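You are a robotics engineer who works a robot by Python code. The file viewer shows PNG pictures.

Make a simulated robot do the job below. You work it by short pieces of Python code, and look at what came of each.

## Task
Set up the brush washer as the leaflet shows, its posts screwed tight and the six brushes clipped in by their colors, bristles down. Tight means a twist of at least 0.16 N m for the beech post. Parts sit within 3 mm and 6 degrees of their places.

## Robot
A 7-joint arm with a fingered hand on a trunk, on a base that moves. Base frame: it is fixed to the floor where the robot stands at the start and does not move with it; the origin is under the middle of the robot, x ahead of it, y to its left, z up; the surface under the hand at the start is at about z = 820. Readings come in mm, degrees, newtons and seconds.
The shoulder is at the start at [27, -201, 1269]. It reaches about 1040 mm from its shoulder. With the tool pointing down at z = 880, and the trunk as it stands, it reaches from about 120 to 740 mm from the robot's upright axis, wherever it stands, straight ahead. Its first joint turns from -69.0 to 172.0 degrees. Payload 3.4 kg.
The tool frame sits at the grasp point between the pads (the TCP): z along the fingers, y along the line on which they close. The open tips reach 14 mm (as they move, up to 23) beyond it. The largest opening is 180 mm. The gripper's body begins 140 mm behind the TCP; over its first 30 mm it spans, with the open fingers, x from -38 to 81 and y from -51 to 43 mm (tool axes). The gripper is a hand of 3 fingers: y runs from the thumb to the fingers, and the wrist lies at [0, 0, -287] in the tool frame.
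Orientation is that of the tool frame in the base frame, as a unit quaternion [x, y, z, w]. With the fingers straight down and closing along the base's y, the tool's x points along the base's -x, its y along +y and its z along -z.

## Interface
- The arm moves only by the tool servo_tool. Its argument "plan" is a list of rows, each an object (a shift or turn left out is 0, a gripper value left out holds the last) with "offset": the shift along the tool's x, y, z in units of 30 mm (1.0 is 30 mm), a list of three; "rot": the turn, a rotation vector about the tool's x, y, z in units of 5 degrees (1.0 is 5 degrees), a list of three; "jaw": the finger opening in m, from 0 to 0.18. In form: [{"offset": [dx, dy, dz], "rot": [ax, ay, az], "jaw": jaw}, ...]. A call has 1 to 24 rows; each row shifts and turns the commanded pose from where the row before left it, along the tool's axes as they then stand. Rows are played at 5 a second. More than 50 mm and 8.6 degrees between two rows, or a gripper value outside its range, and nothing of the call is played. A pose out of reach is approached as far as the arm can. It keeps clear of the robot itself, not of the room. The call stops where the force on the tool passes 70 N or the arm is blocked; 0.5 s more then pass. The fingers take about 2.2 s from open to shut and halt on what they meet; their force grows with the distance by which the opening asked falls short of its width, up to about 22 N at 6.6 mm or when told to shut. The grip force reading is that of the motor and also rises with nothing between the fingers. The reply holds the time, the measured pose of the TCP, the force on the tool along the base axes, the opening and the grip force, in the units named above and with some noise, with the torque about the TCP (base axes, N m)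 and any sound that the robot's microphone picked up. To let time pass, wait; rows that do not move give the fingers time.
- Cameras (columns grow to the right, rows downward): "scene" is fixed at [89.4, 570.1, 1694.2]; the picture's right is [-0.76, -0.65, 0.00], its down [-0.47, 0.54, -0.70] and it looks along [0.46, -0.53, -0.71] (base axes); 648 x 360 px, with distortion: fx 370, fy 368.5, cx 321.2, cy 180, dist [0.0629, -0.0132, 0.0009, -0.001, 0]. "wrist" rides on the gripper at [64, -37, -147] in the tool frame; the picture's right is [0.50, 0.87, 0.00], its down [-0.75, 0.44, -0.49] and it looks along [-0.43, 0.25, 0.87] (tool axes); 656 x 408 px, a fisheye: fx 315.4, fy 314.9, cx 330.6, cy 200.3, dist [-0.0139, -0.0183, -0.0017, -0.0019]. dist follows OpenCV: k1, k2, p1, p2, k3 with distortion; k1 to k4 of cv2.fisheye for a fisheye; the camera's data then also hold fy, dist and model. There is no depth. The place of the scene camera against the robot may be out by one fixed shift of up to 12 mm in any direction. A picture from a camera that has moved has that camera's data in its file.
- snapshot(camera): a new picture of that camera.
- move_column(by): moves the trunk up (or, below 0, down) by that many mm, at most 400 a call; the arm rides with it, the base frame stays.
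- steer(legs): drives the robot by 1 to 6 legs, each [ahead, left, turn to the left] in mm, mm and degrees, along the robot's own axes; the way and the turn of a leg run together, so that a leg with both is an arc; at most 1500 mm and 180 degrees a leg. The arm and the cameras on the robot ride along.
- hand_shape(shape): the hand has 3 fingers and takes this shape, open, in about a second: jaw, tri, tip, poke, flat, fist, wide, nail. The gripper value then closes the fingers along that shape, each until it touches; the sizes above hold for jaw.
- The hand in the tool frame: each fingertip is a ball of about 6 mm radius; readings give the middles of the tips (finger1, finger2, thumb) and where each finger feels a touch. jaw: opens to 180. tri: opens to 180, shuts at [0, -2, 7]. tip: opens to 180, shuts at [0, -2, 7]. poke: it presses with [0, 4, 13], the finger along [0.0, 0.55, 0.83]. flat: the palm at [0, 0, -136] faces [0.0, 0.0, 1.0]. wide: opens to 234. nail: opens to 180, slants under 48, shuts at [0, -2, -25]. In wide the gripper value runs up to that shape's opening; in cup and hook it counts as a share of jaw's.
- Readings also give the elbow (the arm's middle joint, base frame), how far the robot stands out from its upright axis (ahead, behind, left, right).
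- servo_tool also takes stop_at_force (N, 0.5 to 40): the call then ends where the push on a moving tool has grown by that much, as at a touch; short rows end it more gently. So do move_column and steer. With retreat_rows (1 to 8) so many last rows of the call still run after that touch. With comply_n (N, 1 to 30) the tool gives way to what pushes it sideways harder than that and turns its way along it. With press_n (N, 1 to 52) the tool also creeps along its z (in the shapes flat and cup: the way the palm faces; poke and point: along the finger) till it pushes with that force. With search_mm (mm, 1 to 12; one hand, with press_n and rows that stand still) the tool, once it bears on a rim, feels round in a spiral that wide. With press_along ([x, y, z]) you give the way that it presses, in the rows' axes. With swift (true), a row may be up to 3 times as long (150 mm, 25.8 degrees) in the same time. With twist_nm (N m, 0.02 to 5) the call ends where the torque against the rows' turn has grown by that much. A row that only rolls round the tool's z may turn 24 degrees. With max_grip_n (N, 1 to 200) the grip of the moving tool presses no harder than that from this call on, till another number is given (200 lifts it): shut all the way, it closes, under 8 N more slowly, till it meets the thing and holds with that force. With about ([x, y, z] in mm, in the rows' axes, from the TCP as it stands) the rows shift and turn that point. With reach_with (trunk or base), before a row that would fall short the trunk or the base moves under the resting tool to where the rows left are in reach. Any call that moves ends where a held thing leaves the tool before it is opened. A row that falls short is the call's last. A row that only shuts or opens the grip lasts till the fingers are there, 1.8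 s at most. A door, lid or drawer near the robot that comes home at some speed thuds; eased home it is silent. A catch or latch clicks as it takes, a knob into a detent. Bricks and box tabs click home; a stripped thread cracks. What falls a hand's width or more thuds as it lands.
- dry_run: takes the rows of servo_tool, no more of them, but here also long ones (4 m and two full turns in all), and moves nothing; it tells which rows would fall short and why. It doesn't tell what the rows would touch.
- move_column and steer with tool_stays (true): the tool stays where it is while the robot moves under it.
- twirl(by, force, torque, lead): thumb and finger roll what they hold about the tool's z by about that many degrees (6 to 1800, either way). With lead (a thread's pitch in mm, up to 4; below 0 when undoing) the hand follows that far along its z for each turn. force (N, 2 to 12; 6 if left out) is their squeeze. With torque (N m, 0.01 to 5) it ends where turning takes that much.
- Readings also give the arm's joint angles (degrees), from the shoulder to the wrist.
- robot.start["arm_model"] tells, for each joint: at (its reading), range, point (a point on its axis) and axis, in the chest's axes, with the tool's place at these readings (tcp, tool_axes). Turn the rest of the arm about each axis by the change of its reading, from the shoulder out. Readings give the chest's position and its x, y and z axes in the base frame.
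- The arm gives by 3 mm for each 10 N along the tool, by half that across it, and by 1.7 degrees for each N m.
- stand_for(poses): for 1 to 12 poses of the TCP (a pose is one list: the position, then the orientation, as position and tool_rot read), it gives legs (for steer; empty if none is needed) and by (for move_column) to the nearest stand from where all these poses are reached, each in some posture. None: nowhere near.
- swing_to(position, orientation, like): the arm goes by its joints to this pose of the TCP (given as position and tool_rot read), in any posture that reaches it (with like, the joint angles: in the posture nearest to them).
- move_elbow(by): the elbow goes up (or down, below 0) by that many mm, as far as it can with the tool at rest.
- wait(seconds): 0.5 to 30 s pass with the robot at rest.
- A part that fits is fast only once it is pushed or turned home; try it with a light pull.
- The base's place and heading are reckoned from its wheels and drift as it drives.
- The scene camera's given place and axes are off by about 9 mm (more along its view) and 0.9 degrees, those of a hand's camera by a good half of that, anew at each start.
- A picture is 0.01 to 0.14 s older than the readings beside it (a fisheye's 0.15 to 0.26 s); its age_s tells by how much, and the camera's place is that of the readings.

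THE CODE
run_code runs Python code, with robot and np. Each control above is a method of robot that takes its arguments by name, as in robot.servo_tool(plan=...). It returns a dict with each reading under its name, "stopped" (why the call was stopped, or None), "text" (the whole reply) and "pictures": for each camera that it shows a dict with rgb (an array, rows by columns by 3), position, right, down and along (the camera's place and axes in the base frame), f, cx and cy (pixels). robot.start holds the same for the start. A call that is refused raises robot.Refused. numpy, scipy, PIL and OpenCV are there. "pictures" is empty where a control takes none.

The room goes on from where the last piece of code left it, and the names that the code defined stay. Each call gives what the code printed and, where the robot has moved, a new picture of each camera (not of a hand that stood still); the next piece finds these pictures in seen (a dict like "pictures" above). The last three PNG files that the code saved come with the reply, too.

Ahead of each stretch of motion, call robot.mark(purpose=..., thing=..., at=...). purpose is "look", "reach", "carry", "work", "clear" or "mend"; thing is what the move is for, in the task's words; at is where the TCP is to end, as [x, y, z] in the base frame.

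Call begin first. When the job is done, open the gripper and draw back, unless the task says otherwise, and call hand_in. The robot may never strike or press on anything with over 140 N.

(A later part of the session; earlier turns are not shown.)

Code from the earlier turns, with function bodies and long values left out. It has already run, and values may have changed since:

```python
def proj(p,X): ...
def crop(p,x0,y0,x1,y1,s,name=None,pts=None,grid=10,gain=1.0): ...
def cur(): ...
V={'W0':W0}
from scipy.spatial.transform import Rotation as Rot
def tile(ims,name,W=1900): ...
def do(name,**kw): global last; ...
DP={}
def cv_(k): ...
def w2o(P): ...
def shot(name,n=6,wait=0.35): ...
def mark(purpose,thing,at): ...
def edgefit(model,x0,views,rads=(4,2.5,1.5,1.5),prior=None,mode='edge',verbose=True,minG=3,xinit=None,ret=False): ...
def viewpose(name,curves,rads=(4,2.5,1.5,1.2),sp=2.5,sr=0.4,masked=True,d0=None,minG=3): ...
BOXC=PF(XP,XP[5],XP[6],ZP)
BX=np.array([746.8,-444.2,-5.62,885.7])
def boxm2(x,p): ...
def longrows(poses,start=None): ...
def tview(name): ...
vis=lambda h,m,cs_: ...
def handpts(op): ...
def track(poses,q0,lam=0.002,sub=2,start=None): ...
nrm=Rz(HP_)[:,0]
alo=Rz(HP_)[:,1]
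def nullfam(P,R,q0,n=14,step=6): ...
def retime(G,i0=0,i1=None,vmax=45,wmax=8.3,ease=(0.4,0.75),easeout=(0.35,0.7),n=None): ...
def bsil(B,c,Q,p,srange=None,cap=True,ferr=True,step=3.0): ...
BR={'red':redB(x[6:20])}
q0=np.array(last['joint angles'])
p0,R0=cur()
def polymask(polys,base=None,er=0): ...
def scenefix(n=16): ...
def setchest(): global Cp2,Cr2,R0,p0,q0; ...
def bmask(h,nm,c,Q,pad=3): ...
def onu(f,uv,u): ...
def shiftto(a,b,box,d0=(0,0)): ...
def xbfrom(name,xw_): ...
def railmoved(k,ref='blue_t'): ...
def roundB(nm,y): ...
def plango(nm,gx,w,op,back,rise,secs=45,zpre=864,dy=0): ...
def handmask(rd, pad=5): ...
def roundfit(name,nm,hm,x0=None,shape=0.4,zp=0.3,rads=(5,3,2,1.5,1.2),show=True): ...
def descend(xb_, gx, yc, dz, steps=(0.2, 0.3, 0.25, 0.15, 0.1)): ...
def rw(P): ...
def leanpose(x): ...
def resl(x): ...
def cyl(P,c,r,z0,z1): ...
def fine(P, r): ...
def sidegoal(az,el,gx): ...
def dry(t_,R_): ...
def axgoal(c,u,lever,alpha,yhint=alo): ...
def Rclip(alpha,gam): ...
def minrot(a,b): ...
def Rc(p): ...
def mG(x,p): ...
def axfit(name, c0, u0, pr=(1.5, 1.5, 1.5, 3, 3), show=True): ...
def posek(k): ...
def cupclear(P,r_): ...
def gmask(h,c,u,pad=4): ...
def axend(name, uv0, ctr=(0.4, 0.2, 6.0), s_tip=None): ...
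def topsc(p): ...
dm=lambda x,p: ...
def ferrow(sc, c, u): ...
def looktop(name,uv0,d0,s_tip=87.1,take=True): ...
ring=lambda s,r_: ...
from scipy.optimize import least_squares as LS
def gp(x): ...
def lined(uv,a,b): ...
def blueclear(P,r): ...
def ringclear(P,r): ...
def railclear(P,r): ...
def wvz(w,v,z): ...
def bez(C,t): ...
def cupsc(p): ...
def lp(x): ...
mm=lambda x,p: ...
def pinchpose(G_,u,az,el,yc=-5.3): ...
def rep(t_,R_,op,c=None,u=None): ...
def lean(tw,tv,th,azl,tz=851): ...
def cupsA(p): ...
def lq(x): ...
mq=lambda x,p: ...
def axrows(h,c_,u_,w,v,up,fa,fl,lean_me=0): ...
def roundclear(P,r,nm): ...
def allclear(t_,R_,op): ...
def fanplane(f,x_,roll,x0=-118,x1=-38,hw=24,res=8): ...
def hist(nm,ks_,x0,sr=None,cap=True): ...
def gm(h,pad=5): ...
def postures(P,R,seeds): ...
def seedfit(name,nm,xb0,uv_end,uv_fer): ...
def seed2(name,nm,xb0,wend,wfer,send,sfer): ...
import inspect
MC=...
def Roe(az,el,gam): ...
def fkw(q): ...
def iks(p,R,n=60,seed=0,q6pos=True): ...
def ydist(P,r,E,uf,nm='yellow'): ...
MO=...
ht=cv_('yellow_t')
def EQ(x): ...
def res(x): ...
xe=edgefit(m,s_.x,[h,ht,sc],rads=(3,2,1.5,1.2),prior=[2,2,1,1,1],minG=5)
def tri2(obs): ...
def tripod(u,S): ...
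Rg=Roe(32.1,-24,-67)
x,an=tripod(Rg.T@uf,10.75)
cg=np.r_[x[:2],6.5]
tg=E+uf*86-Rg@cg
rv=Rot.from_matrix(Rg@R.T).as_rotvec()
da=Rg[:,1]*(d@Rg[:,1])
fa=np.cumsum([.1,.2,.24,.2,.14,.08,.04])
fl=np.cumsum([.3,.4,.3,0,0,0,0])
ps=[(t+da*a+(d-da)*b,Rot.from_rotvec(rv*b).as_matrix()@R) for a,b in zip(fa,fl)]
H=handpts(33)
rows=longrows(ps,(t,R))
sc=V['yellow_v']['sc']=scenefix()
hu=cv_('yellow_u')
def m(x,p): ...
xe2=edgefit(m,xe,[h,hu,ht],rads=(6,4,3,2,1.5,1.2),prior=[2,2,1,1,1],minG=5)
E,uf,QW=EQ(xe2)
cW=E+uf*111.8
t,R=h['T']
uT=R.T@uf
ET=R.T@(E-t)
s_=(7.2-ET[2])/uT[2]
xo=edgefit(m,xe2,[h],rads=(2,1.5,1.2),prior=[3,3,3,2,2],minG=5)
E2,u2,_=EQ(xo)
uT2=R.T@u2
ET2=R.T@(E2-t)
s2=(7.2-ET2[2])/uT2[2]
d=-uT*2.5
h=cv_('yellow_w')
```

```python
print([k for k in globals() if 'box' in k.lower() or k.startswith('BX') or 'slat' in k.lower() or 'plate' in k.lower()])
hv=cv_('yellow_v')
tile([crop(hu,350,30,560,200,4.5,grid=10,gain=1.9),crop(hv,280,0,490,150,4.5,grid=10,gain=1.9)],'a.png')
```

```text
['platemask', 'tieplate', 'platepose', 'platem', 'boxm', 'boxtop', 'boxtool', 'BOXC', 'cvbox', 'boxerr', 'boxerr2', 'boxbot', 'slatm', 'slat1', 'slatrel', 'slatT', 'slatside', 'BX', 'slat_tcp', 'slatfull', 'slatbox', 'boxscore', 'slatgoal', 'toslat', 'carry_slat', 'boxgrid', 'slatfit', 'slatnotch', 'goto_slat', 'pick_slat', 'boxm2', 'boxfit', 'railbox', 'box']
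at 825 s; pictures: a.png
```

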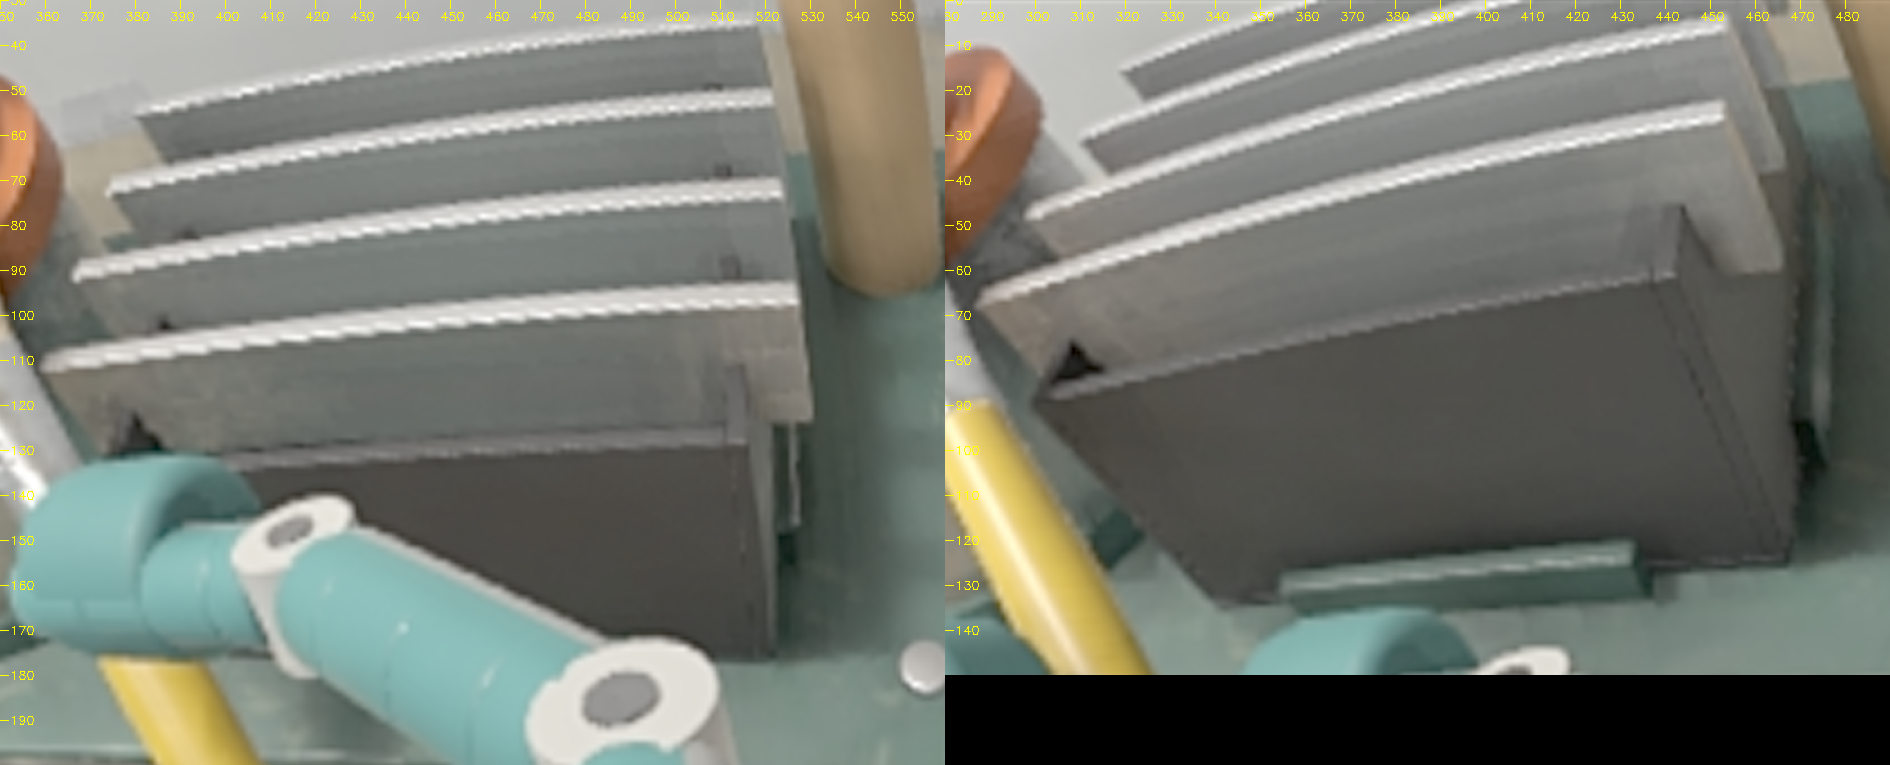

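```python
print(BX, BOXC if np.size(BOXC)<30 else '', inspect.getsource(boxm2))
for nm,a,b in (('top right',(515.8,128.8),(442.3,61.5)),('bottom right',(522.5,177),(467.5,125)),('slat1 left top',(359,112),(287,67.5)),('slat1 right top',(527.5,97.5),(453,26))):
    s=LS(lambda P:np.r_[proj(hu,P[None])[0]-a,proj(hv,P[None])[0]-b],wvz(85,-140,870)); print(nm,rw(s.x),s.fun.round(1))
```

```text
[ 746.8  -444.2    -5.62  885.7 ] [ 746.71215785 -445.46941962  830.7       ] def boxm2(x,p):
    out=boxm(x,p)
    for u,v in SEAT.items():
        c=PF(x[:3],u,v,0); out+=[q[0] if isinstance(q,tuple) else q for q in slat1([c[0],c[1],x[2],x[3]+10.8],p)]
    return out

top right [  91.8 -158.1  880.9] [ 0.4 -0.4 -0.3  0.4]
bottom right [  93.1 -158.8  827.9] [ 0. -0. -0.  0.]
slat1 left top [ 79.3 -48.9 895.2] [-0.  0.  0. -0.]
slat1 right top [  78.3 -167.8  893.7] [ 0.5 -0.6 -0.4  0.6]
at 825 s; pictures: none, as the robot has not moved
```

```python
setchest(); h=cv_('yellow_w'); t,R=h['T']; LT=136.
cg=np.array([1.8,2.2,7.2]); uT=R.T@uf; tipT=cg+uT*LT; tip0=rw(t+R@tipT); print(tip0)
K=np.array([[*tip0,32.3,-23.8],[tip0[0]+7,tip0[1]-3,936,31,-26],[82,-42,940,23,-38],[106,-66,924,11,-56],[113,-86,890,1,-73],[106,-95,860,-5.65,-84]])
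from scipy.interpolate import CubicSpline
sK=np.r_[0,np.cumsum(np.linalg.norm(np.diff(K[:,:3],axis=0),axis=1))]; KS=CubicSpline(sK,K,bc_type='natural')(np.linspace(0,sK[-1],200))
R00=Roe(32.3,-23.8,-67); dR=R00.T@R
RR=np.array([Roe(k[3],k[4],-67)@dR for k in KS]); PP=np.array([wvz(*k[:3])-R_@tipT for k,R_ in zip(KS,RR)])
ps=retime((PP,RR),vmax=24,wmax=7,ease=(0.25,0.5,0.8),easeout=(0.3,0.6,0.85)); rows=longrows(ps,(t,R))
def toodo(ps,T):
    t,R=T; p_,R_=cur(); return [(p_+R_@(R.T@(a-t)),R_@R.T@b) for a,b in ps]
Q_,e=track(toodo(ps,(t,R)),q0); H=handpts(12); print(len(ps),e)
for (p,R_),q in zip(ps,Q_[1:]): P=p+H[:,:3]@R_.T; print(rw(p),'tip',rw(p+R_@tipT),'tail z',(p+R_@(cg-uT*88))[2].round(0),'low',(P[:,2]-H[:,3]).min().round(0),q.round(0))
print(robot.dry_run(plan=rows)['text'][:100])
```

```text
[ 60.5 -26.3 921.6]
14 0.0014765307501086458
[ 166.6 -104.1  874.5] tip [ 62.3 -26.7 926.7] tail z 834.0 low 845.0 [   7.   58.   -8.   52.  -42.   61. -123.]
[ 172.  -105.1  884.6] tip [ 66.  -28.3 934.1] tail z 846.0 low 856.0 [   3.   60.   -6.   56.  -42.   59. -121.]
[ 183.1 -106.1  898.1] tip [ 71.4 -32.4 938.8] tail z 864.0 low 869.0 [  -5.   65.   -2.   65.  -43.   52. -114.]
[ 196.5 -106.3  912.2] tip [ 77.7 -38.  940.2] tail z 886.0 low 884.0 [ -17.   71.    4.   74.  -45.   45. -105.]
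[ 209.  -105.5  924.9] tip [ 84.2 -44.  939.6] tail z 906.0 low 897.0 [-32.  76.  16.  81. -49.  39. -94.]
[ 220.9 -104.4  935.8] tip [ 91.6 -50.9 937.1] tail z 925.0 low 908.0 [-45.  78.  31.  86. -61.  40. -78.]
[ 231.6 -103.4  944. ] tip [ 99.6 -58.7 931.7] tail z 941.0 low 917.0 [-50.  79.  40.  89. -73.  45. -62.]
[ 239.3 -102.5  949.1] tip [106.6 -66.7 923.1] tail z 955.0 low 923.0 [-52.  81.  45.  91. -81.  51. -50.]
[ 242.4 -101.1  952.4] tip [111.  -74.2 912.7] tail z 967.0 low 927.0 [-53.  85.  47.  91. -85.  56. -41.]
[241.2 -99.3 954.1] tip [113.1 -81.  901. ] tail z 977.0 low 930.0 [-53.  90.  47.  89. -86.  61. -34.]
[235.7 -97.  953.6] tip [112.7 -86.9 887.7] tail z 984.0 low 931.0 [-55.  96.  46.  86. -84.  64. -29.]
[227.5 -94.6 951. ] tip [110.2 -91.1 874.8] tail z 988.0 low 930.0 [-57. 102.  45.  81. -81.  66. -26.]
[220.1 -92.8 948.1] tip [107.5 -93.7 865. ] tail z 990.0 low 928.0 [-59. 107.  44.  77. -78.  68. -25.]
[216.  -92.  946.4] tip [106. -95. 860.] tail z 990.0 low 926.0 [-60. 109.  44.  75. -76.  69. -24.]
every row is in reach
fingertips at the last pose, as now bent (base frame): [[577.0, -420.0, 939.0]
at 825 s; pictures: scene, wrist
```

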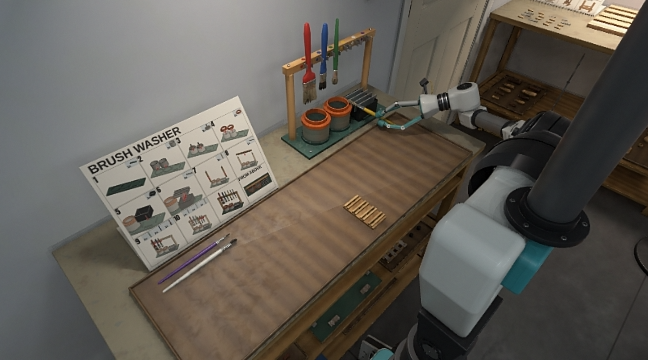

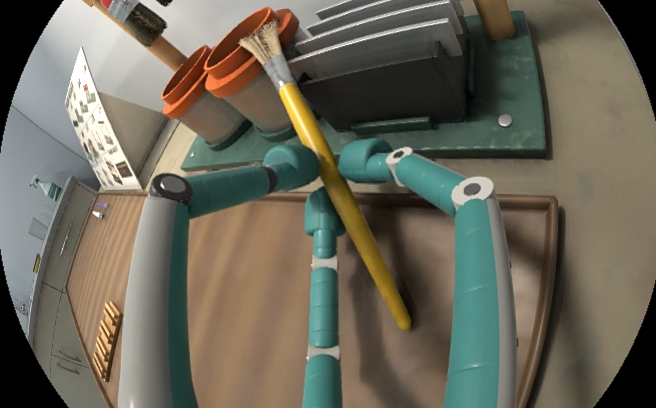

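```python
psA=ps
def arcB(tip,e0,e1,el0,el1,n,wall=92.5+2.0,L=136.,rise=6,gam=-67):
    out=[]
    for s in np.linspace(0,1,n+1)[1:]:
        e=np.radians(e0+(e1-e0)*s); R_=Roe(-5.65,el0+(el1-el0)*s,gam); out.append((wvz(wall+L*np.cos(e),tip[1],tip[2]+rise*s+L*np.sin(e))-R_@cg,R_))
    return out
psB=arcB((0,-95,858),35,90,-84,-77,5); Rc2=Roe(-5.65,-77,-67)
psC=[(wvz(*k)-Rc2@cg,Rc2) for k in ((100,-85,1050),(90,-65,1105),(70,-52,1122),(48,-48,1122),(24,-48,1122))]
allp=psA[1::2]+psB+psC
Q_,e=track(toodo(allp,(t,R)),q0,sub=4); print(e)
for (p,R_),q in zip(allp,Q_[1:]): print(rw(p),q.round(0),'elbow',fkw(q)[2][3].round(0))
print(robot.dry_run(plan=longrows(allp,(t,R)))['text'][:400])
for q in nullfam(*toodo(allp,(t,R))[-1],Q_[-1],n=10,step=10): print(q.round(0))
```

```text
0.021432524120798744
[ 172.  -105.1  884.6] [   3.   60.   -6.   56.  -42.   59. -121.] elbow [ 107. -367. 1077.]
[ 196.5 -106.3  912.2] [ -17.   71.    4.   74.  -45.   45. -105.] elbow [  56. -396. 1143.]
[ 220.9 -104.4  935.8] [-45.  78.  31.  86. -61.  40. -78.] elbow [  38. -411. 1208.]
[ 239.3 -102.5  949.1] [-52.  81.  45.  91. -81.  51. -50.] elbow [  48. -415. 1231.]
[241.2 -99.3 954.1] [-53.  90.  46.  89. -86.  61. -34.] elbow [  94. -420. 1266.]
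[227.5 -94.6 951. ] [-56. 102.  44.  81. -81.  66. -26.] elbow [ 165. -412. 1307.]
[216.  -92.  946.4] [-60. 109.  44.  75. -76.  69. -24.] elbow [ 206. -400. 1321.]
[188.6 -92.5 964.3] [-61. 112.  45.  70. -73.  68. -26.] elbow [ 222. -394. 1328.]
[168.4 -92.5 981.8] [-61. 114.  46.  68. -72.  69. -27.] elbow [ 233. -389. 1333.]
[145.4 -92.5 995. ] [-62. 116.  47.  64. -70.  68. -29.] elbow [ 248. -382. 1337.]
[ 120.6  -92.5 1003.6] [-64. 119.  48.  59. -67.  68. -31.] elbow [ 266. -373. 1339.]
[  94.8  -92.5 1007.3] [-66. 122.  49.  54. -65.  67. -33.] elbow [ 285. -362. 1339.]
[ 100.3  -82.5 1057.3] [-61. 122.  48.  56. -66.  71. -31.] elbow [ 277. -362. 1359.]
[  90.3  -62.5 1112.3] [-57. 126.  49.  54. -66.  77. -30.] elbow [ 287. -349. 1381.]
[  70.3  -49.5 1129.3] [-58. 130.  50.  48. -64.  78. -31.] elbow [ 310. -332. 1387.]
[  48.3  -45.5 1129.3] [-62. 134.  51.  41. -61.  79. -33.] elbow [ 334. -314. 1382.]
[  24.3  -45.5 1129.3] [-66. 139.  51.  30. -58.  81. -38.] elbow [ 365. -290. 1372.]
every row is in reach
fingertips at the last pose, as now bent (base frame): [[773.0, -392.0, 1122.0], [768.0, -371.0, 1123.0], [786.0, -375.0, 1126.0]]
[-66. 139.  51.  31. -58.  81. -38.]
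[-64. 140.  41.  32. -49.  78. -39.]
[-61. 142.  31.  33. -41.  76. -40.]
[-59. 144.  21.  34. -32.  74. -42.]
at 825 s; pictures: scene, wrist
```

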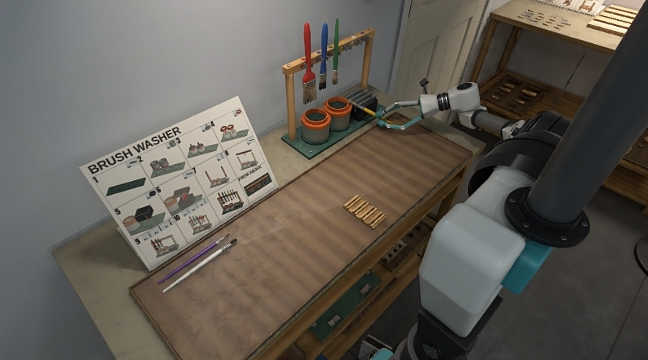

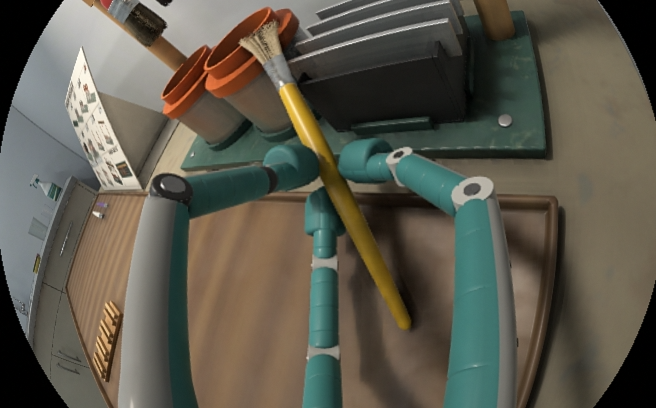

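```python
def pathA(K,n=None):
    sK=np.r_[0,np.cumsum(np.linalg.norm(np.diff(K[:,:3],axis=0),axis=1))]; KS=PchipInterpolator(sK,K)(np.linspace(0,sK[-1],200))
    RR=np.array([Roe(k[3],k[4],-67)@dR for k in KS]); PP=np.array([wvz(*k[:3])-R_@tipT for k,R_ in zip(KS,RR)])
    return retime((PP,RR),vmax=24,wmax=7,ease=(0.25,0.5,0.8),easeout=(0.3,0.6,0.85))
from scipy.interpolate import PchipInterpolator
for name,az,el in (('base',[32.3,31,23,11,1,-5.65],[-23.8,-26,-38,-56,-73,-84]),('yaw first',[32.3,27,10,-3,-5.65,-5.65],[-23.8,-24,-28,-42,-66,-84]),('pitch first',[32.3,32.3,32.3,28,14,-5.65],[-23.8,-27,-45,-66,-80,-84])):
    K2=K.copy(); K2[:,3]=az; K2[:,4]=el; pa=pathA(K2); Q_,e=track(toodo(pa+psB+psC,(t,R)),q0,sub=3); print(name,len(pa),round(e,3),Q_[len(pa)//2].round(0),Q_[len(pa)].round(0),Q_[-1].round(0))
fam=nullfam(p0,R0,q0,n=10,step=8)
for q in fam[::2]:
    Q_,e=track(toodo(psA+psB+psC,(t,R)),q,sub=3); print('elbow',fkw(q)[2][3].round(0),round(e,3),q.round(0),Q_[len(psA)].round(0),Q_[-1].round(0))
```

```text
base 14 0.016 [-50.  79.  40.  89. -73.  45. -62.] [-60. 109.  43.  75. -75.  69. -24.] [-66. 139.  51.  31. -58.  81. -38.]
yaw first 16 1.71 [-66.  61.  64. 120. -47.  -3. -80.] [ -66.  105.   56.   97.   92.  -72. -172.] [ -66.  134.   76.   56.  100.  -84. -172.]
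pitch first 16 0.001 [ 25.  81. -24.  70. -75.  70. -78.] [  47.   68.  -33.   75. -109.   95.  -25.] [  90.   39.  -39.   32. -132.  100.  -39.]
elbow [ 145. -407. 1185.] 0.001 [  44.   77.  -90.   63.   19.   50. -153.] [  56.   71.  -47.   74. -103.   90.  -24.] [  92.   41.  -49.   31. -123.   98.  -38.]
elbow [ 137. -404. 1170.] 0.001 [  33.   76.  -74.   62.   12.   50. -149.] [-42. 126.  -0.  78. -45.  50. -35.] [-57. 145.  14.  36. -25.  72. -44.]
elbow [ 129. -399. 1152.] 0.082 [  22.   74.  -58.   60.    3.   50. -144.] [-43. 147. -26.  86.   3.  36. -66.] [-55. 147.  -0.  39. -11.  69. -48.]
elbow [ 123. -391. 1128.] 0.118 [  14.   70.  -41.   57.   -9.   52. -138.] [-44. 147. -28.  87.   8.  36. -69.] [-55. 147.  -0.  39. -11.  69. -48.]
elbow [ 120. -378. 1097.] 0.056 [   9.   64.  -25.   54.  -25.   55. -131.] [-66. 108.  52.  74. -79.  71. -24.] [-66. 139.  53.  30. -59.  81. -38.]
elbow [ 124. -358. 1064.] 0.014 [   8.   57.   -9.   51.  -43.   61. -124.] [-60. 109.  43.  75. -75.  68. -24.] [-66. 139.  51.  31. -58.  81. -38.]
elbow [ 137. -334. 1033.] 0.001 [  10.   50.    7.   49.  -62.   68. -119.] [-51. 113.  27.  75. -68.  63. -26.] [-63. 141.  38.  32. -47.  78. -39.]
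elbow [ 159. -308. 1008.] 0.001 [  13.   42.   23.   48.  -81.   77. -117.] [  39.   62.  -16.   76. -119.  102.  -28.] [  87.   38.  -27.   33. -142.  103.  -41.]
elbow [ 189. -281.  991.] 0.011 [  19.   35.   39.   48. -100.   85. -117.] [  35.   50.    5.   78. -136.  113.  -36.] [  84.   34.  -11.   36. -157.  107.  -44.]
elbow [ 225. -255.  984.] 0.056 [  25.   29.   55.   49. -119.   94. -120.] [  35.   46.   10.   79. -143.  115.  -40.] [  83.   33.   -9.   37. -160.  107.  -45.]
elbow [ 266. -233.  990.] 0.099 [  33.   24.   71.   51. -139.  102. -125.] [  35.   46.   11.   79. -143.  115.  -40.] [  83.   33.   -9.   37. -160.  107.  -45.]
at 825 s; pictures: none, as the robot has not moved
```

```python
K2=np.array([[*tip0,32.3,-23.8],[tip0[0]+6,tip0[1]-4,936,32.3,-27],[80,-41,939,32.3,-46],[104,-62,922,30,-68],[113,-80,890,17,-81],[106,-90,861,-5.65,-84]])
psA=pathA(K2); H=handpts(12)
for q in fam[6:14:2]:
    Q_,e=track(toodo(psA+psB+psC,(t,R)),q,sub=3); print(round(e,3),q.round(0),Q_[len(psA)].round(0),Q_[-1].round(0))
Q_,e=track(toodo(psA,(t,R)),q0)
for (p,R_),q in zip(psA,Q_[1:]): P=p+H[:,:3]@R_.T; print(rw(p),'tip',rw(p+R_@tipT),'tail z',(p+R_@(cg-uT*88))[2].round(0),'low',(P[:,2]-H[:,3]).min().round(0),q.round(0))
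rows=longrows(psA,(t,R)); print(robot.dry_run(plan=rows)['text'][:60])
```

```text
0.001 [  14.   70.  -41.   57.   -9.   52. -138.] [  58.   72.  -50.   75. -102.   90.  -23.] [  93.   41.  -51.   30. -121.   98.  -38.]
0.001 [   9.   64.  -25.   54.  -25.   55. -131.] [  52.   70.  -41.   75. -105.   92.  -24.] [  91.   40.  -45.   31. -126.   99.  -38.]
0.001 [   8.   57.   -9.   51.  -43.   61. -124.] [  48.   69.  -35.   75. -108.   94.  -24.] [  90.   40.  -40.   32. -131.  100.  -39.]
0.001 [  10.   50.    7.   49.  -62.   68. -119.] [  44.   66.  -26.   76. -112.   97.  -25.] [  89.   39.  -35.   32. -136.  101.  -40.]
[ 165.8 -104.4  874.8] tip [ 61.5 -26.9 926.7] tail z 834.0 low 846.0 [   7.   58.   -8.   52.  -43.   61. -123.]
[ 169.7 -107.2  885.5] tip [ 64.4 -28.8 933.8] tail z 847.0 low 857.0 [   5.   60.   -8.   55.  -43.   60. -121.]
[ 177.5 -113.   899.8] tip [ 69.4 -32.4 937.2] tail z 868.0 low 871.0 [   3.   65.   -8.   59.  -45.   58. -116.]
[ 184.5 -118.5  916.8] tip [ 73.7 -35.9 938.3] tail z 894.0 low 888.0 [   2.   71.  -10.   63.  -48.   57. -108.]
[ 190.2 -123.1  933.6] tip [ 78.2 -39.5 938.9] tail z 920.0 low 906.0 [   5.   77.  -14.   66.  -52.   57. -101.]
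[ 196.2 -127.7  949.5] tip [ 84.3 -44.4 938.3] tail z 946.0 low 923.0 [ 13.  80. -19.  67. -59.  61. -93.]
[ 202.6 -131.4  962.1] tip [ 91.9 -50.4 934.5] tail z 969.0 low 936.0 [ 23.  80. -24.  67. -69.  67. -85.]
[ 208.6 -134.1  970.9] tip [100.  -57.4 927.4] tail z 988.0 low 946.0 [ 32.  79. -27.  68. -80.  75. -78.]
[ 212.2 -135.   976.6] tip [106.  -65.  918.1] tail z 1003.0 low 953.0 [ 40.  76. -29.  68. -90.  83. -72.]
[ 215.7 -131.   977.3] tip [110.3 -71.9 906.9] tail z 1011.0 low 955.0 [ 45.  74. -31.  69. -97.  88. -65.]
[ 218.8 -124.3  973.4] tip [112.7 -77.9 894.9] tail z 1012.0 low 952.0 [  48.   72.  -33.   70. -101.   92.  -57.]
[ 220.5 -116.   966.1] tip [112.6 -82.7 883.4] tail z 1008.0 low 945.0 [  48.   72.  -34.   72. -103.   93.  -48.]
[ 220.2 -106.   959.4] tip [110.9 -86.  874.5] tail z 1002.0 low 939.0 [  49.   71.  -34.   73. -105.   94.  -39.]
[218.7 -97.  953.8] tip [108.7 -88.1 867.7] tail z 997.0 low 934.0 [  49.   70.  -35.   74. -106.   94.  -32.]
[217.  -90.4 949.6] tip [107.  -89.4 863.2] tail z 994.0 low 930.0 [  49.   69.  -35.   75. -107.   94.  -27.]
[216.  -87.  947.4] tip [106. -90. 861.] tail z 991.0 low 927.0 [  48.   69.  -35.   75. -108.   94.  -24.]
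every row is in reach
fingertips at the last pose, as now be
at 825 s; pictures: scene, wrist
```

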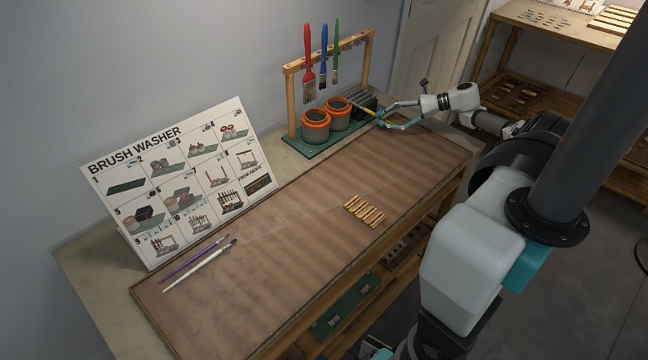

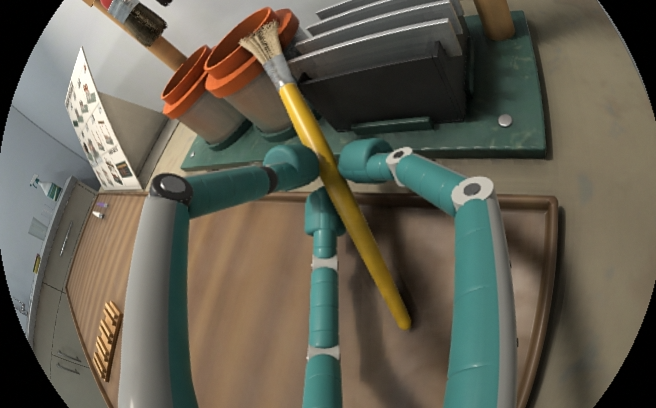

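```python
mark('mend','yellow brush',w2o(psA[-1][0]))
r=do('servo_tool',plan=rows)
h=shot('yellow_x',10,wait=0.4); sc=V['yellow_x']['sc']=scenefix(); t,R=h['T']
y=np.cross(uT,[0,0,1]); y/=np.linalg.norm(y); QT=np.stack([-uT,y,np.cross(-uT,y)],1); cT=cg+uT*(111.8-86)
tile([crop(h,140,0,520,380,2.8,grid=20,gain=1.3,pts=np.vstack([proj(h,np.vstack(bsil(BR['yellow'],t+R@cT,R@QT,h,srange=(6,150),step=5)))]+[proj(h,c[0] if isinstance(c,tuple) else c)[::2] for c in boxm2(BX,h)])),crop(sc,330,30,430,140,8,gain=1.5)],'a.png')
```

```text
t 828.3 stopped: None | pos [579.4, -401.5, 949.4] z [ 0.102 -0.005 -0.995] y [-0.946 -0.309 -0.096] F [-0.6, 0.1, 0.4] T [-0.01, -0.03, 0.02] open 11.5 gf 2.9
   q [47.7, 69.7, -34.4, 77.3, -107.0, 94.1, -23.4] tips [[12.0, 7.0, 6.7], [-8.4, 5.3, 6.1], [0.1, -9.5, 7.6]]
    {'touch': [[7.6, 4.4, 6.7], [-3.8, 3.5, 5.3], [1.5, -6.0, 8.3]], "joints allow a turn about the tool's z of": [200.0, -140.0]}
scene shift [ 0.5  -1.47]
at 828 s; pictures: scene, wrist, a.png
```

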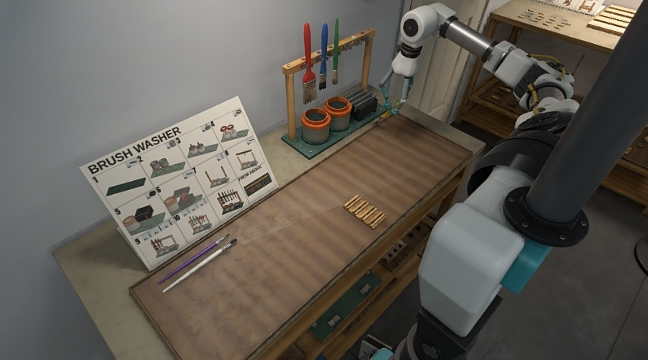

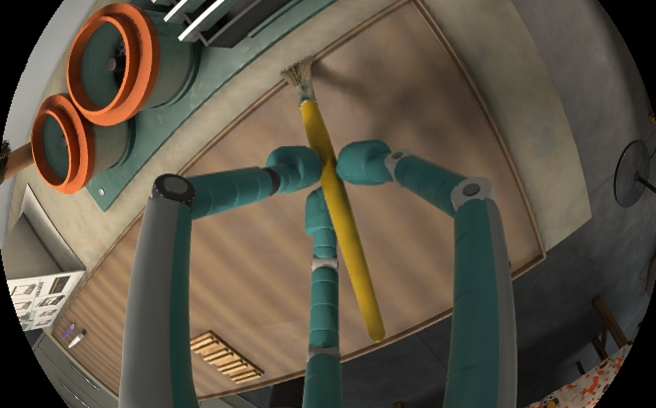

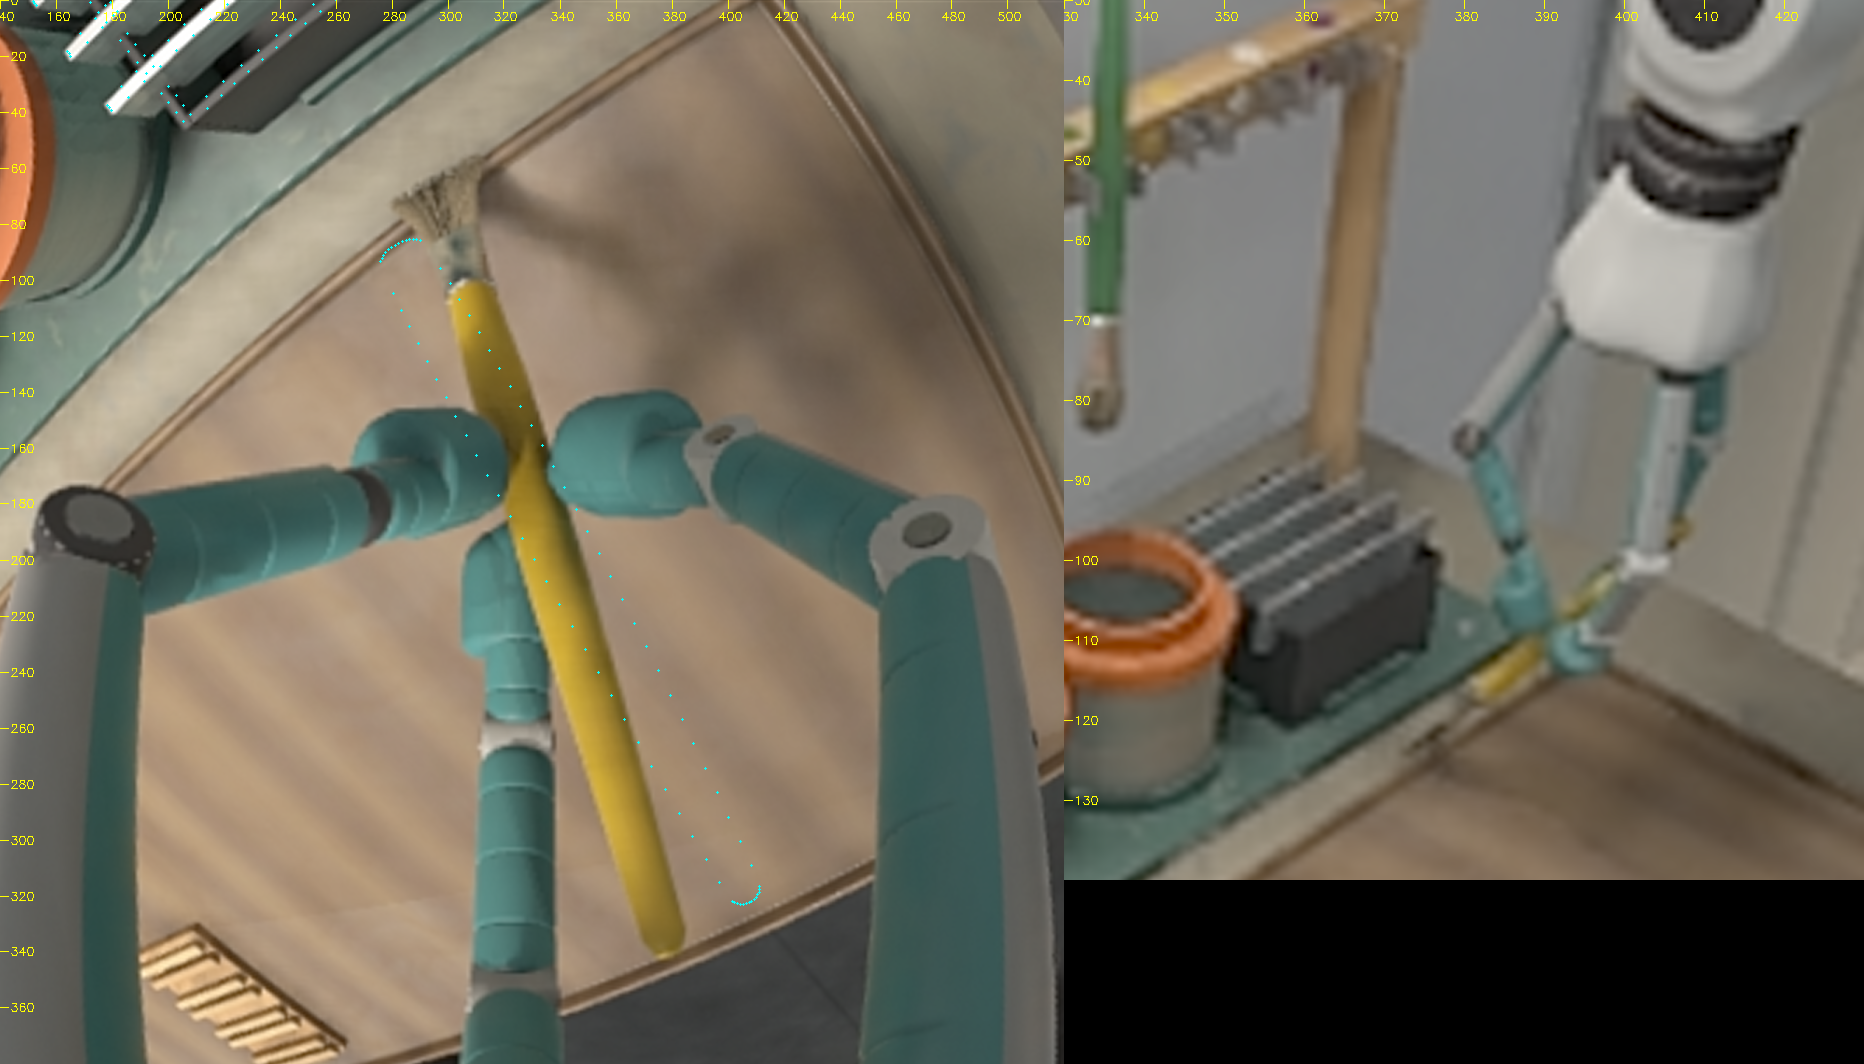

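```python
MP=[[(262,160),(275,143),(310,143),(323,160),(322,182),(280,200),(195,222),(195,408),(115,408),(125,260),(148,175),(190,172),(260,165)],[(335,160),(350,140),(385,136),(410,147),(480,176),(505,230),(520,408),(446,408),(450,215),(385,186),(337,184)]]
def fitax(name,nm,uend,ufer,ctr,s0=86,sc=None,scpts=None,polys=None,show=True):
    f=tview(name); f['mask']=polymask(polys or MP); a=BR[nm]['a']; sf=BR[nm]['f'][0][0]
    def cQ(x):
        u=np.array([x[0],x[1],1.]); u/=np.linalg.norm(u); y=np.cross(u,[0.3,1,0]); y/=np.linalg.norm(y); return np.r_[x[3:5],ctr[2]]+u*(a-x[2]),np.stack([-u,y,np.cross(-u,y)],1),u
    def res(x):
        c,Q,u=cQ(x); return np.r_[(proj(f,np.array([c+u*(3-a),c+u*(sf-a)]))-[uend,ufer]).ravel(),(x[3:5]-ctr[:2])*3]
    x=LS(res,[0.1,-0.4,s0,*ctr[:2]]).x
    m=lambda x,p:bsil(BR[nm],*cQ(x)[:2],p,srange=(5,sf-4),step=2)
    x=edgefit(m,x,[f],rads=(4,3,2,1.5,1.2),prior=[.1,.1,6,0.5,0.5],minG=5); c,Q,u=cQ(x)
    print('pinch s %.1f lever %.1f'%(x[2],a-x[2]),'fan dir in tool',u.round(3),'off axis %.1f'%np.degrees(np.arccos(u[2])),'clip point',c.round(1))
    return c,u,x,f,vis(f,f['mask'],m(x,f))
c_,u_,x_,f,pts=fitax('yellow_x','yellow',(377,334),(308,104),np.array([1.9,0.6,6.8]))
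V['yellow_x']['mask']=polymask(MC)
h=viewpose('yellow_x',lambda p:cupsc(p)[:2]+boxm2(BX,p),rads=(5,3,2,1.5,1.2),sp=4,sr=0.6,minG=5); t,R=h['T']
uW=R@u_; cW=t+R@c_; print('tip',rw(cW+uW*110.2),'pinch',rw(cW-uW*(111.8-x_[2])),'e',np.degrees(np.arcsin(-uW[2])).round(1),'az',np.degrees(np.arctan2(uW@alo,uW@nrm)).round(1))
tile([crop(f,260,40,420,360,3.4,grid=20,gain=1.3,pts=np.vstack([pts,proj(f,np.array([c_+u_*110.2]))])),crop(sc,360,85,420,135,14,gain=1.5,pts=proj(sc,cW+np.outer(np.arange(-111,111,10),uW)))],'a.png')
```

```text
[ 0.29 -0.48 89.56  2.43  0.72] n 142 med 0.21
pinch s 89.6 lever 22.2 fan dir in tool [ 0.254 -0.418  0.872] off axis 29.3 clip point [ 8.1 -8.6 26.2]
yellow_x pose corr [ 2.28 -2.37 -4.05  0.43  0.15  0.83]
tip [137.4 -94.2 830.6] pinch [212.7 -87.5 939.4] e 55.3 az -5.0
at 828 s; pictures: a.png
```

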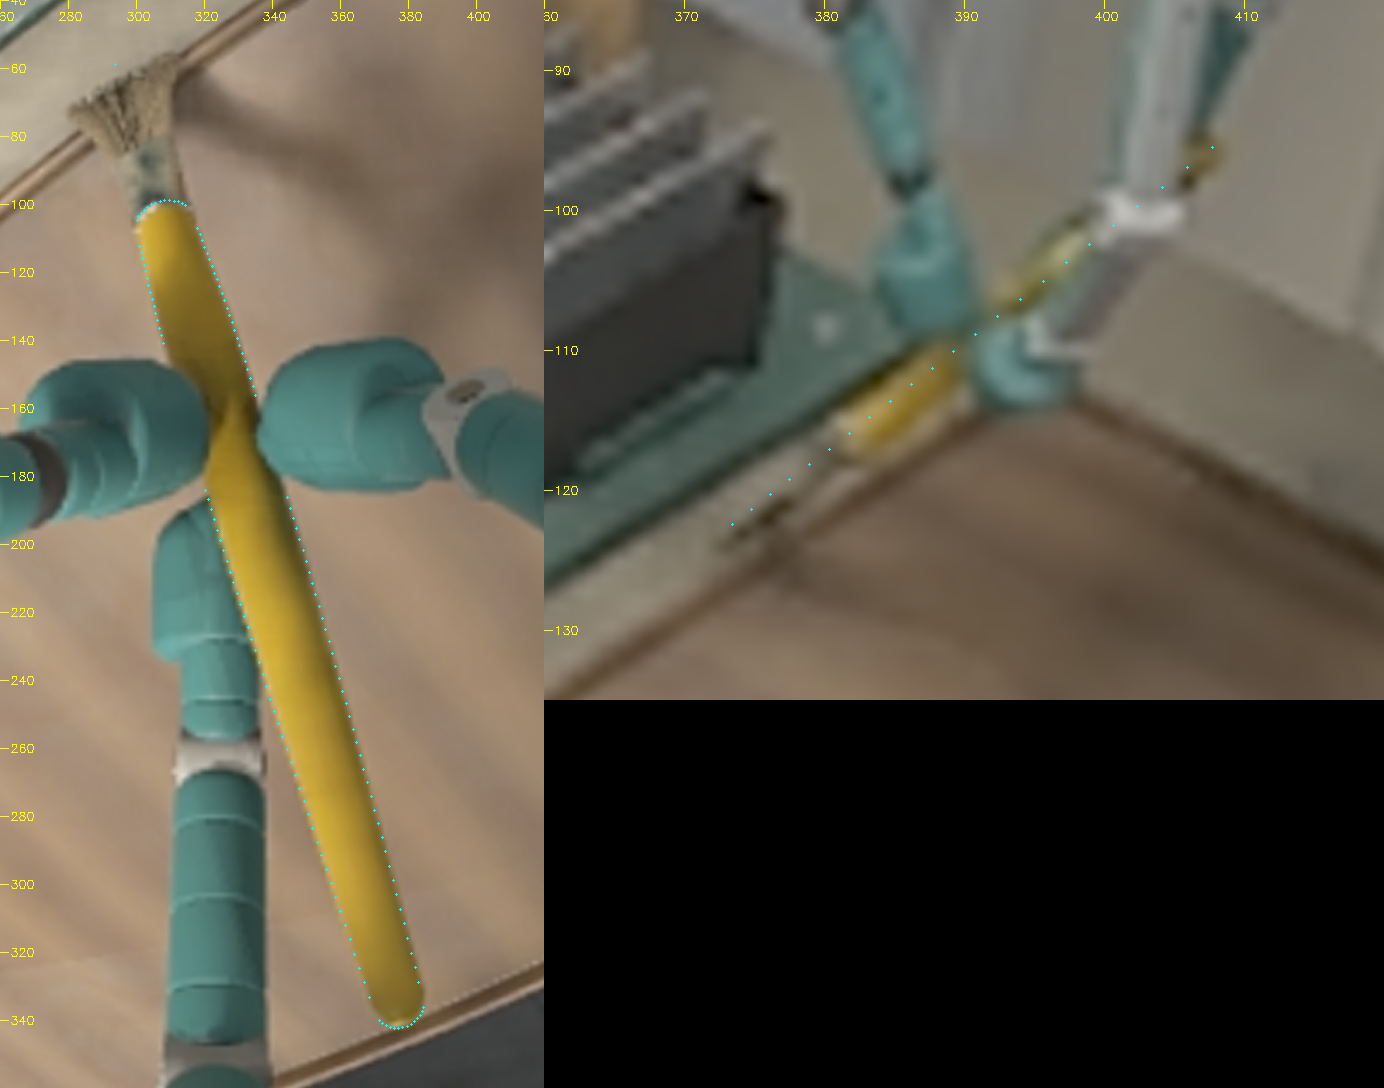

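```python
setchest(); cg=np.r_[x_[3:5],6.8]; g0=rw(t+R@cg); GAM=-67; dR=Roe(-5.65,-84,GAM).T@R; print(np.degrees(Rot.from_matrix(dR).as_rotvec()).round(1))
def keypath(K,vmax=22,wmax=6,**kw):
    sK=np.r_[0,np.cumsum(np.linalg.norm(np.diff(K[:,:3],axis=0),axis=1))]; KS=PchipInterpolator(sK,K)(np.linspace(0,sK[-1],200)); rv=Rot.from_matrix(R@Roe(*K[0,3:6]).T).as_rotvec(); f=np.maximum(0,1-np.linspace(0,2,200))
    RR=np.array([Rot.from_rotvec(rv*a).as_matrix()@Roe(*k[3:6]) for k,a in zip(KS,f)]); PP=np.array([wvz(*k[:3])-R_@cg for k,R_ in zip(KS,RR)])
    return retime((PP,RR),vmax=vmax,wmax=wmax,**kw)
KB=np.array([[*g0,-5.65,-84,GAM],[207,-88,956,-5.65,-83,GAM],[190,-90,969,-5.65,-82,GAM],[168,-92,976,-5.65,-80,GAM],[145,-93,982,-5.65,-78,GAM],[120,-94,988,-5.65,-76,GAM],[95,-94,992,-5.65,-74,GAM]])
psB=keypath(KB,vmax=18,ease=(0.5,0.8),easeout=(0.25,0.5,0.8))
KC=np.array([[95,-94,992,-5.65,-74,GAM],[102,-92,1010,-5.65,-74.5,GAM],[103,-80,1060,-5.65,-76,GAM],[92,-62,1102,-5.65,-77,GAM],[74,-52,1118,-5.65,-77,GAM],[56,-49,1121,-5.65,-77,GAM]])
R_keep=R; R=psB[-1][1]; psC=keypath(KC,vmax=28,ease=(0.3,0.6,0.85),easeout=(0.3,0.6,0.85)); R=R_keep
ps=psB+psC; Q_,e=track(toodo(ps,(t,R)),q0); print(len(ps),e)
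for (p,R_),q in zip(ps,Q_[1:]): print(rw(p+R_@cg),allclear(p,R_,11),q.round(0))
rows=longrows(ps,(t,R)); print(robot.dry_run(plan=rows)['text'][:60])
```

```text
[-0.2 -0.8 -1.3]
19 0.00103925155914808
[210.8 -87.6 947.9] {'blue': np.float64(163.0), 'rail': np.float64(115.1), 'green': np.float64(139.9)} [  49.   69.  -34.   76. -107.   94.  -24.]
[203.9 -88.3 959.8] {'blue': np.float64(158.9), 'rail': np.float64(112.6), 'green': np.float64(134.9)} [  50.   69.  -34.   76. -108.   95.  -24.]
[189.4 -90.1 969.3] {'blue': np.float64(150.1), 'rail': np.float64(103.6), 'green': np.float64(124.1)} [  53.   67.  -34.   73. -109.   96.  -25.]
[172.8 -91.7 974.7] {'blue': np.float64(141.2), 'rail': np.float64(94.0), 'green': np.float64(112.7)} [  54.   66.  -34.   72. -111.   95.  -26.]
[155.9 -92.6 979.3] {'blue': np.float64(132.5), 'rail': np.float64(78.1), 'green': np.float64(101.3)} [  56.   64.  -34.   70. -112.   94.  -26.]
[138.9 -93.3 983.6] {'blue': np.float64(125.4), 'rail': np.float64(62.2), 'green': np.float64(90.6)} [  58.   63.  -34.   67. -114.   94.  -27.]
[121.8 -94.  987.6] {'blue': np.float64(119.6), 'rail': np.float64(46.5), 'green': np.float64(80.9)} [  59.   61.  -34.   65. -115.   93.  -29.]
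[108.  -94.  990.1] {'blue': np.float64(115.4), 'rail': np.float64(34.2), 'green': np.float64(73.8)} [  61.   60.  -34.   63. -116.   92.  -29.]
[ 99.3 -94.  991.4] {'blue': np.float64(113.3), 'rail': np.float64(26.8), 'green': np.float64(69.9)} [  61.   59.  -34.   62. -117.   91.  -30.]
[ 95. -94. 992.] {'blue': np.float64(112.4), 'rail': np.float64(23.2), 'green': np.float64(68.2)} [  62.   58.  -35.   61. -117.   91.  -30.]
[ 98.4 -93.4 998.7] {'blue': np.float64(113.8), 'rail': np.float64(22.8), 'green': np.float64(69.0)} [  62.   59.  -34.   62. -117.   92.  -30.]
[ 102.1  -91.5 1013.1] {'blue': np.float64(114.7), 'rail': np.float64(23.4), 'green': np.float64(68.7)} [  63.   59.  -34.   62. -117.   94.  -30.]
[ 102.8  -87.3 1034. ] {'blue': np.float64(109.2), 'rail': np.float64(24.0), 'green': np.float64(64.9)} [  66.   58.  -35.   62. -118.   97.  -29.]
[ 103.   -80.5 1058.2] {'blue': np.float64(101.6), 'rail': np.float64(31.8), 'green': np.float64(59.5)} [  70.   57.  -35.   61. -119.  100.  -29.]
[  99.9  -71.9 1081.5] {'blue': np.float64(91.4), 'rail': np.float64(33.4), 'green': np.float64(50.9)} [  73.   56.  -36.   60. -120.  103.  -29.]
[  91.5  -61.5 1102.9] {'blue': np.float64(78.5), 'rail': np.float64(28.3), 'green': np.float64(38.2)} [  77.   53.  -37.   58. -122.  105.  -29.]
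[  77.6  -53.2 1116.5] {'blue': np.float64(69.1), 'rail': np.float64(19.9), 'green': np.float64(24.9)} [  81.   51.  -38.   54. -124.  106.  -30.]
[  63.5  -49.8 1120.4] {'blue': np.float64(65.2), 'rail': np.float64(12.6), 'green': np.float64(18.8)} [  83.   48.  -38.   50. -125.  105.  -31.]
[  56.  -49. 1121.] {'blue': np.float64(64.5), 'rail': np.float64(10.1), 'green': np.float64(18.7)} [  84.   47.  -39.   48. -126.  105.  -32.]
every row is in reach
fingertips at the last pose, as now be
at 828 s; pictures: scene, wrist
```

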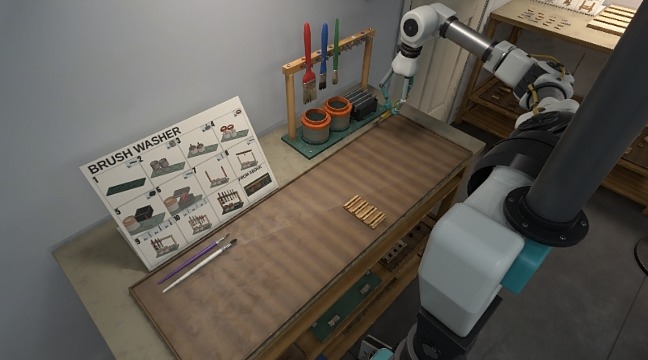

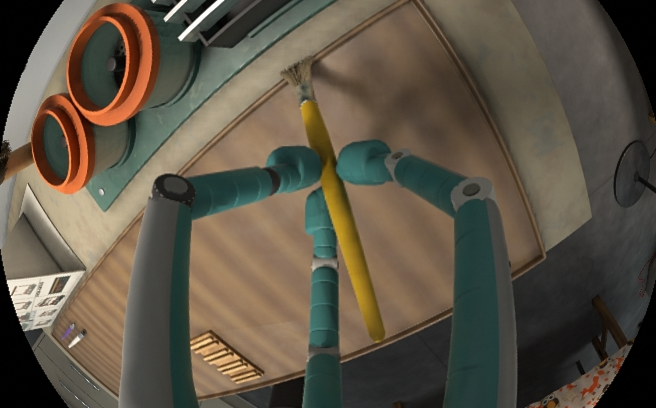

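```python
mark('work','yellow brush',w2o(psB[-1][0]))
r=do('servo_tool',plan=rows[:len(psB)])
h=shot('yellow_y',10,wait=0.4); sc=V['yellow_y']['sc']=scenefix(); t,R=h['T']
tile([crop(h,140,0,520,380,2.8,grid=20,gain=1.3,pts=np.vstack([proj(h,c[0] if isinstance(c,tuple) else c)[::2] for c in boxm2(BX,h)])),crop(sc,330,20,410,130,9,gain=1.5)],'a.png')
```

```text
t 830.7 stopped: None | pos [693.9, -418.7, 999.4] z [ 0.275 -0.042 -0.961] y [-0.923 -0.292 -0.252] F [-0.5, 0.4, -1.0] T [0.0, -0.01, 0.0] open 11.8 gf 2.7
   q [61.6, 58.9, -35.1, 62.8, -116.7, 91.1, -28.9] tips [[12.0, 7.0, 6.7], [-8.4, 5.3, 6.1], [0.1, -9.5, 7.6]]
    {'touch': [[6.8, 4.2, 6.9], [-3.0, 3.8, 6.0], [2.6, -5.0, 5.9]], "joints allow a turn about the tool's z of": [210.0, -140.0]}
scene shift [ 0.67 -1.5 ]
at 831 s; pictures: scene, wrist, a.png
```

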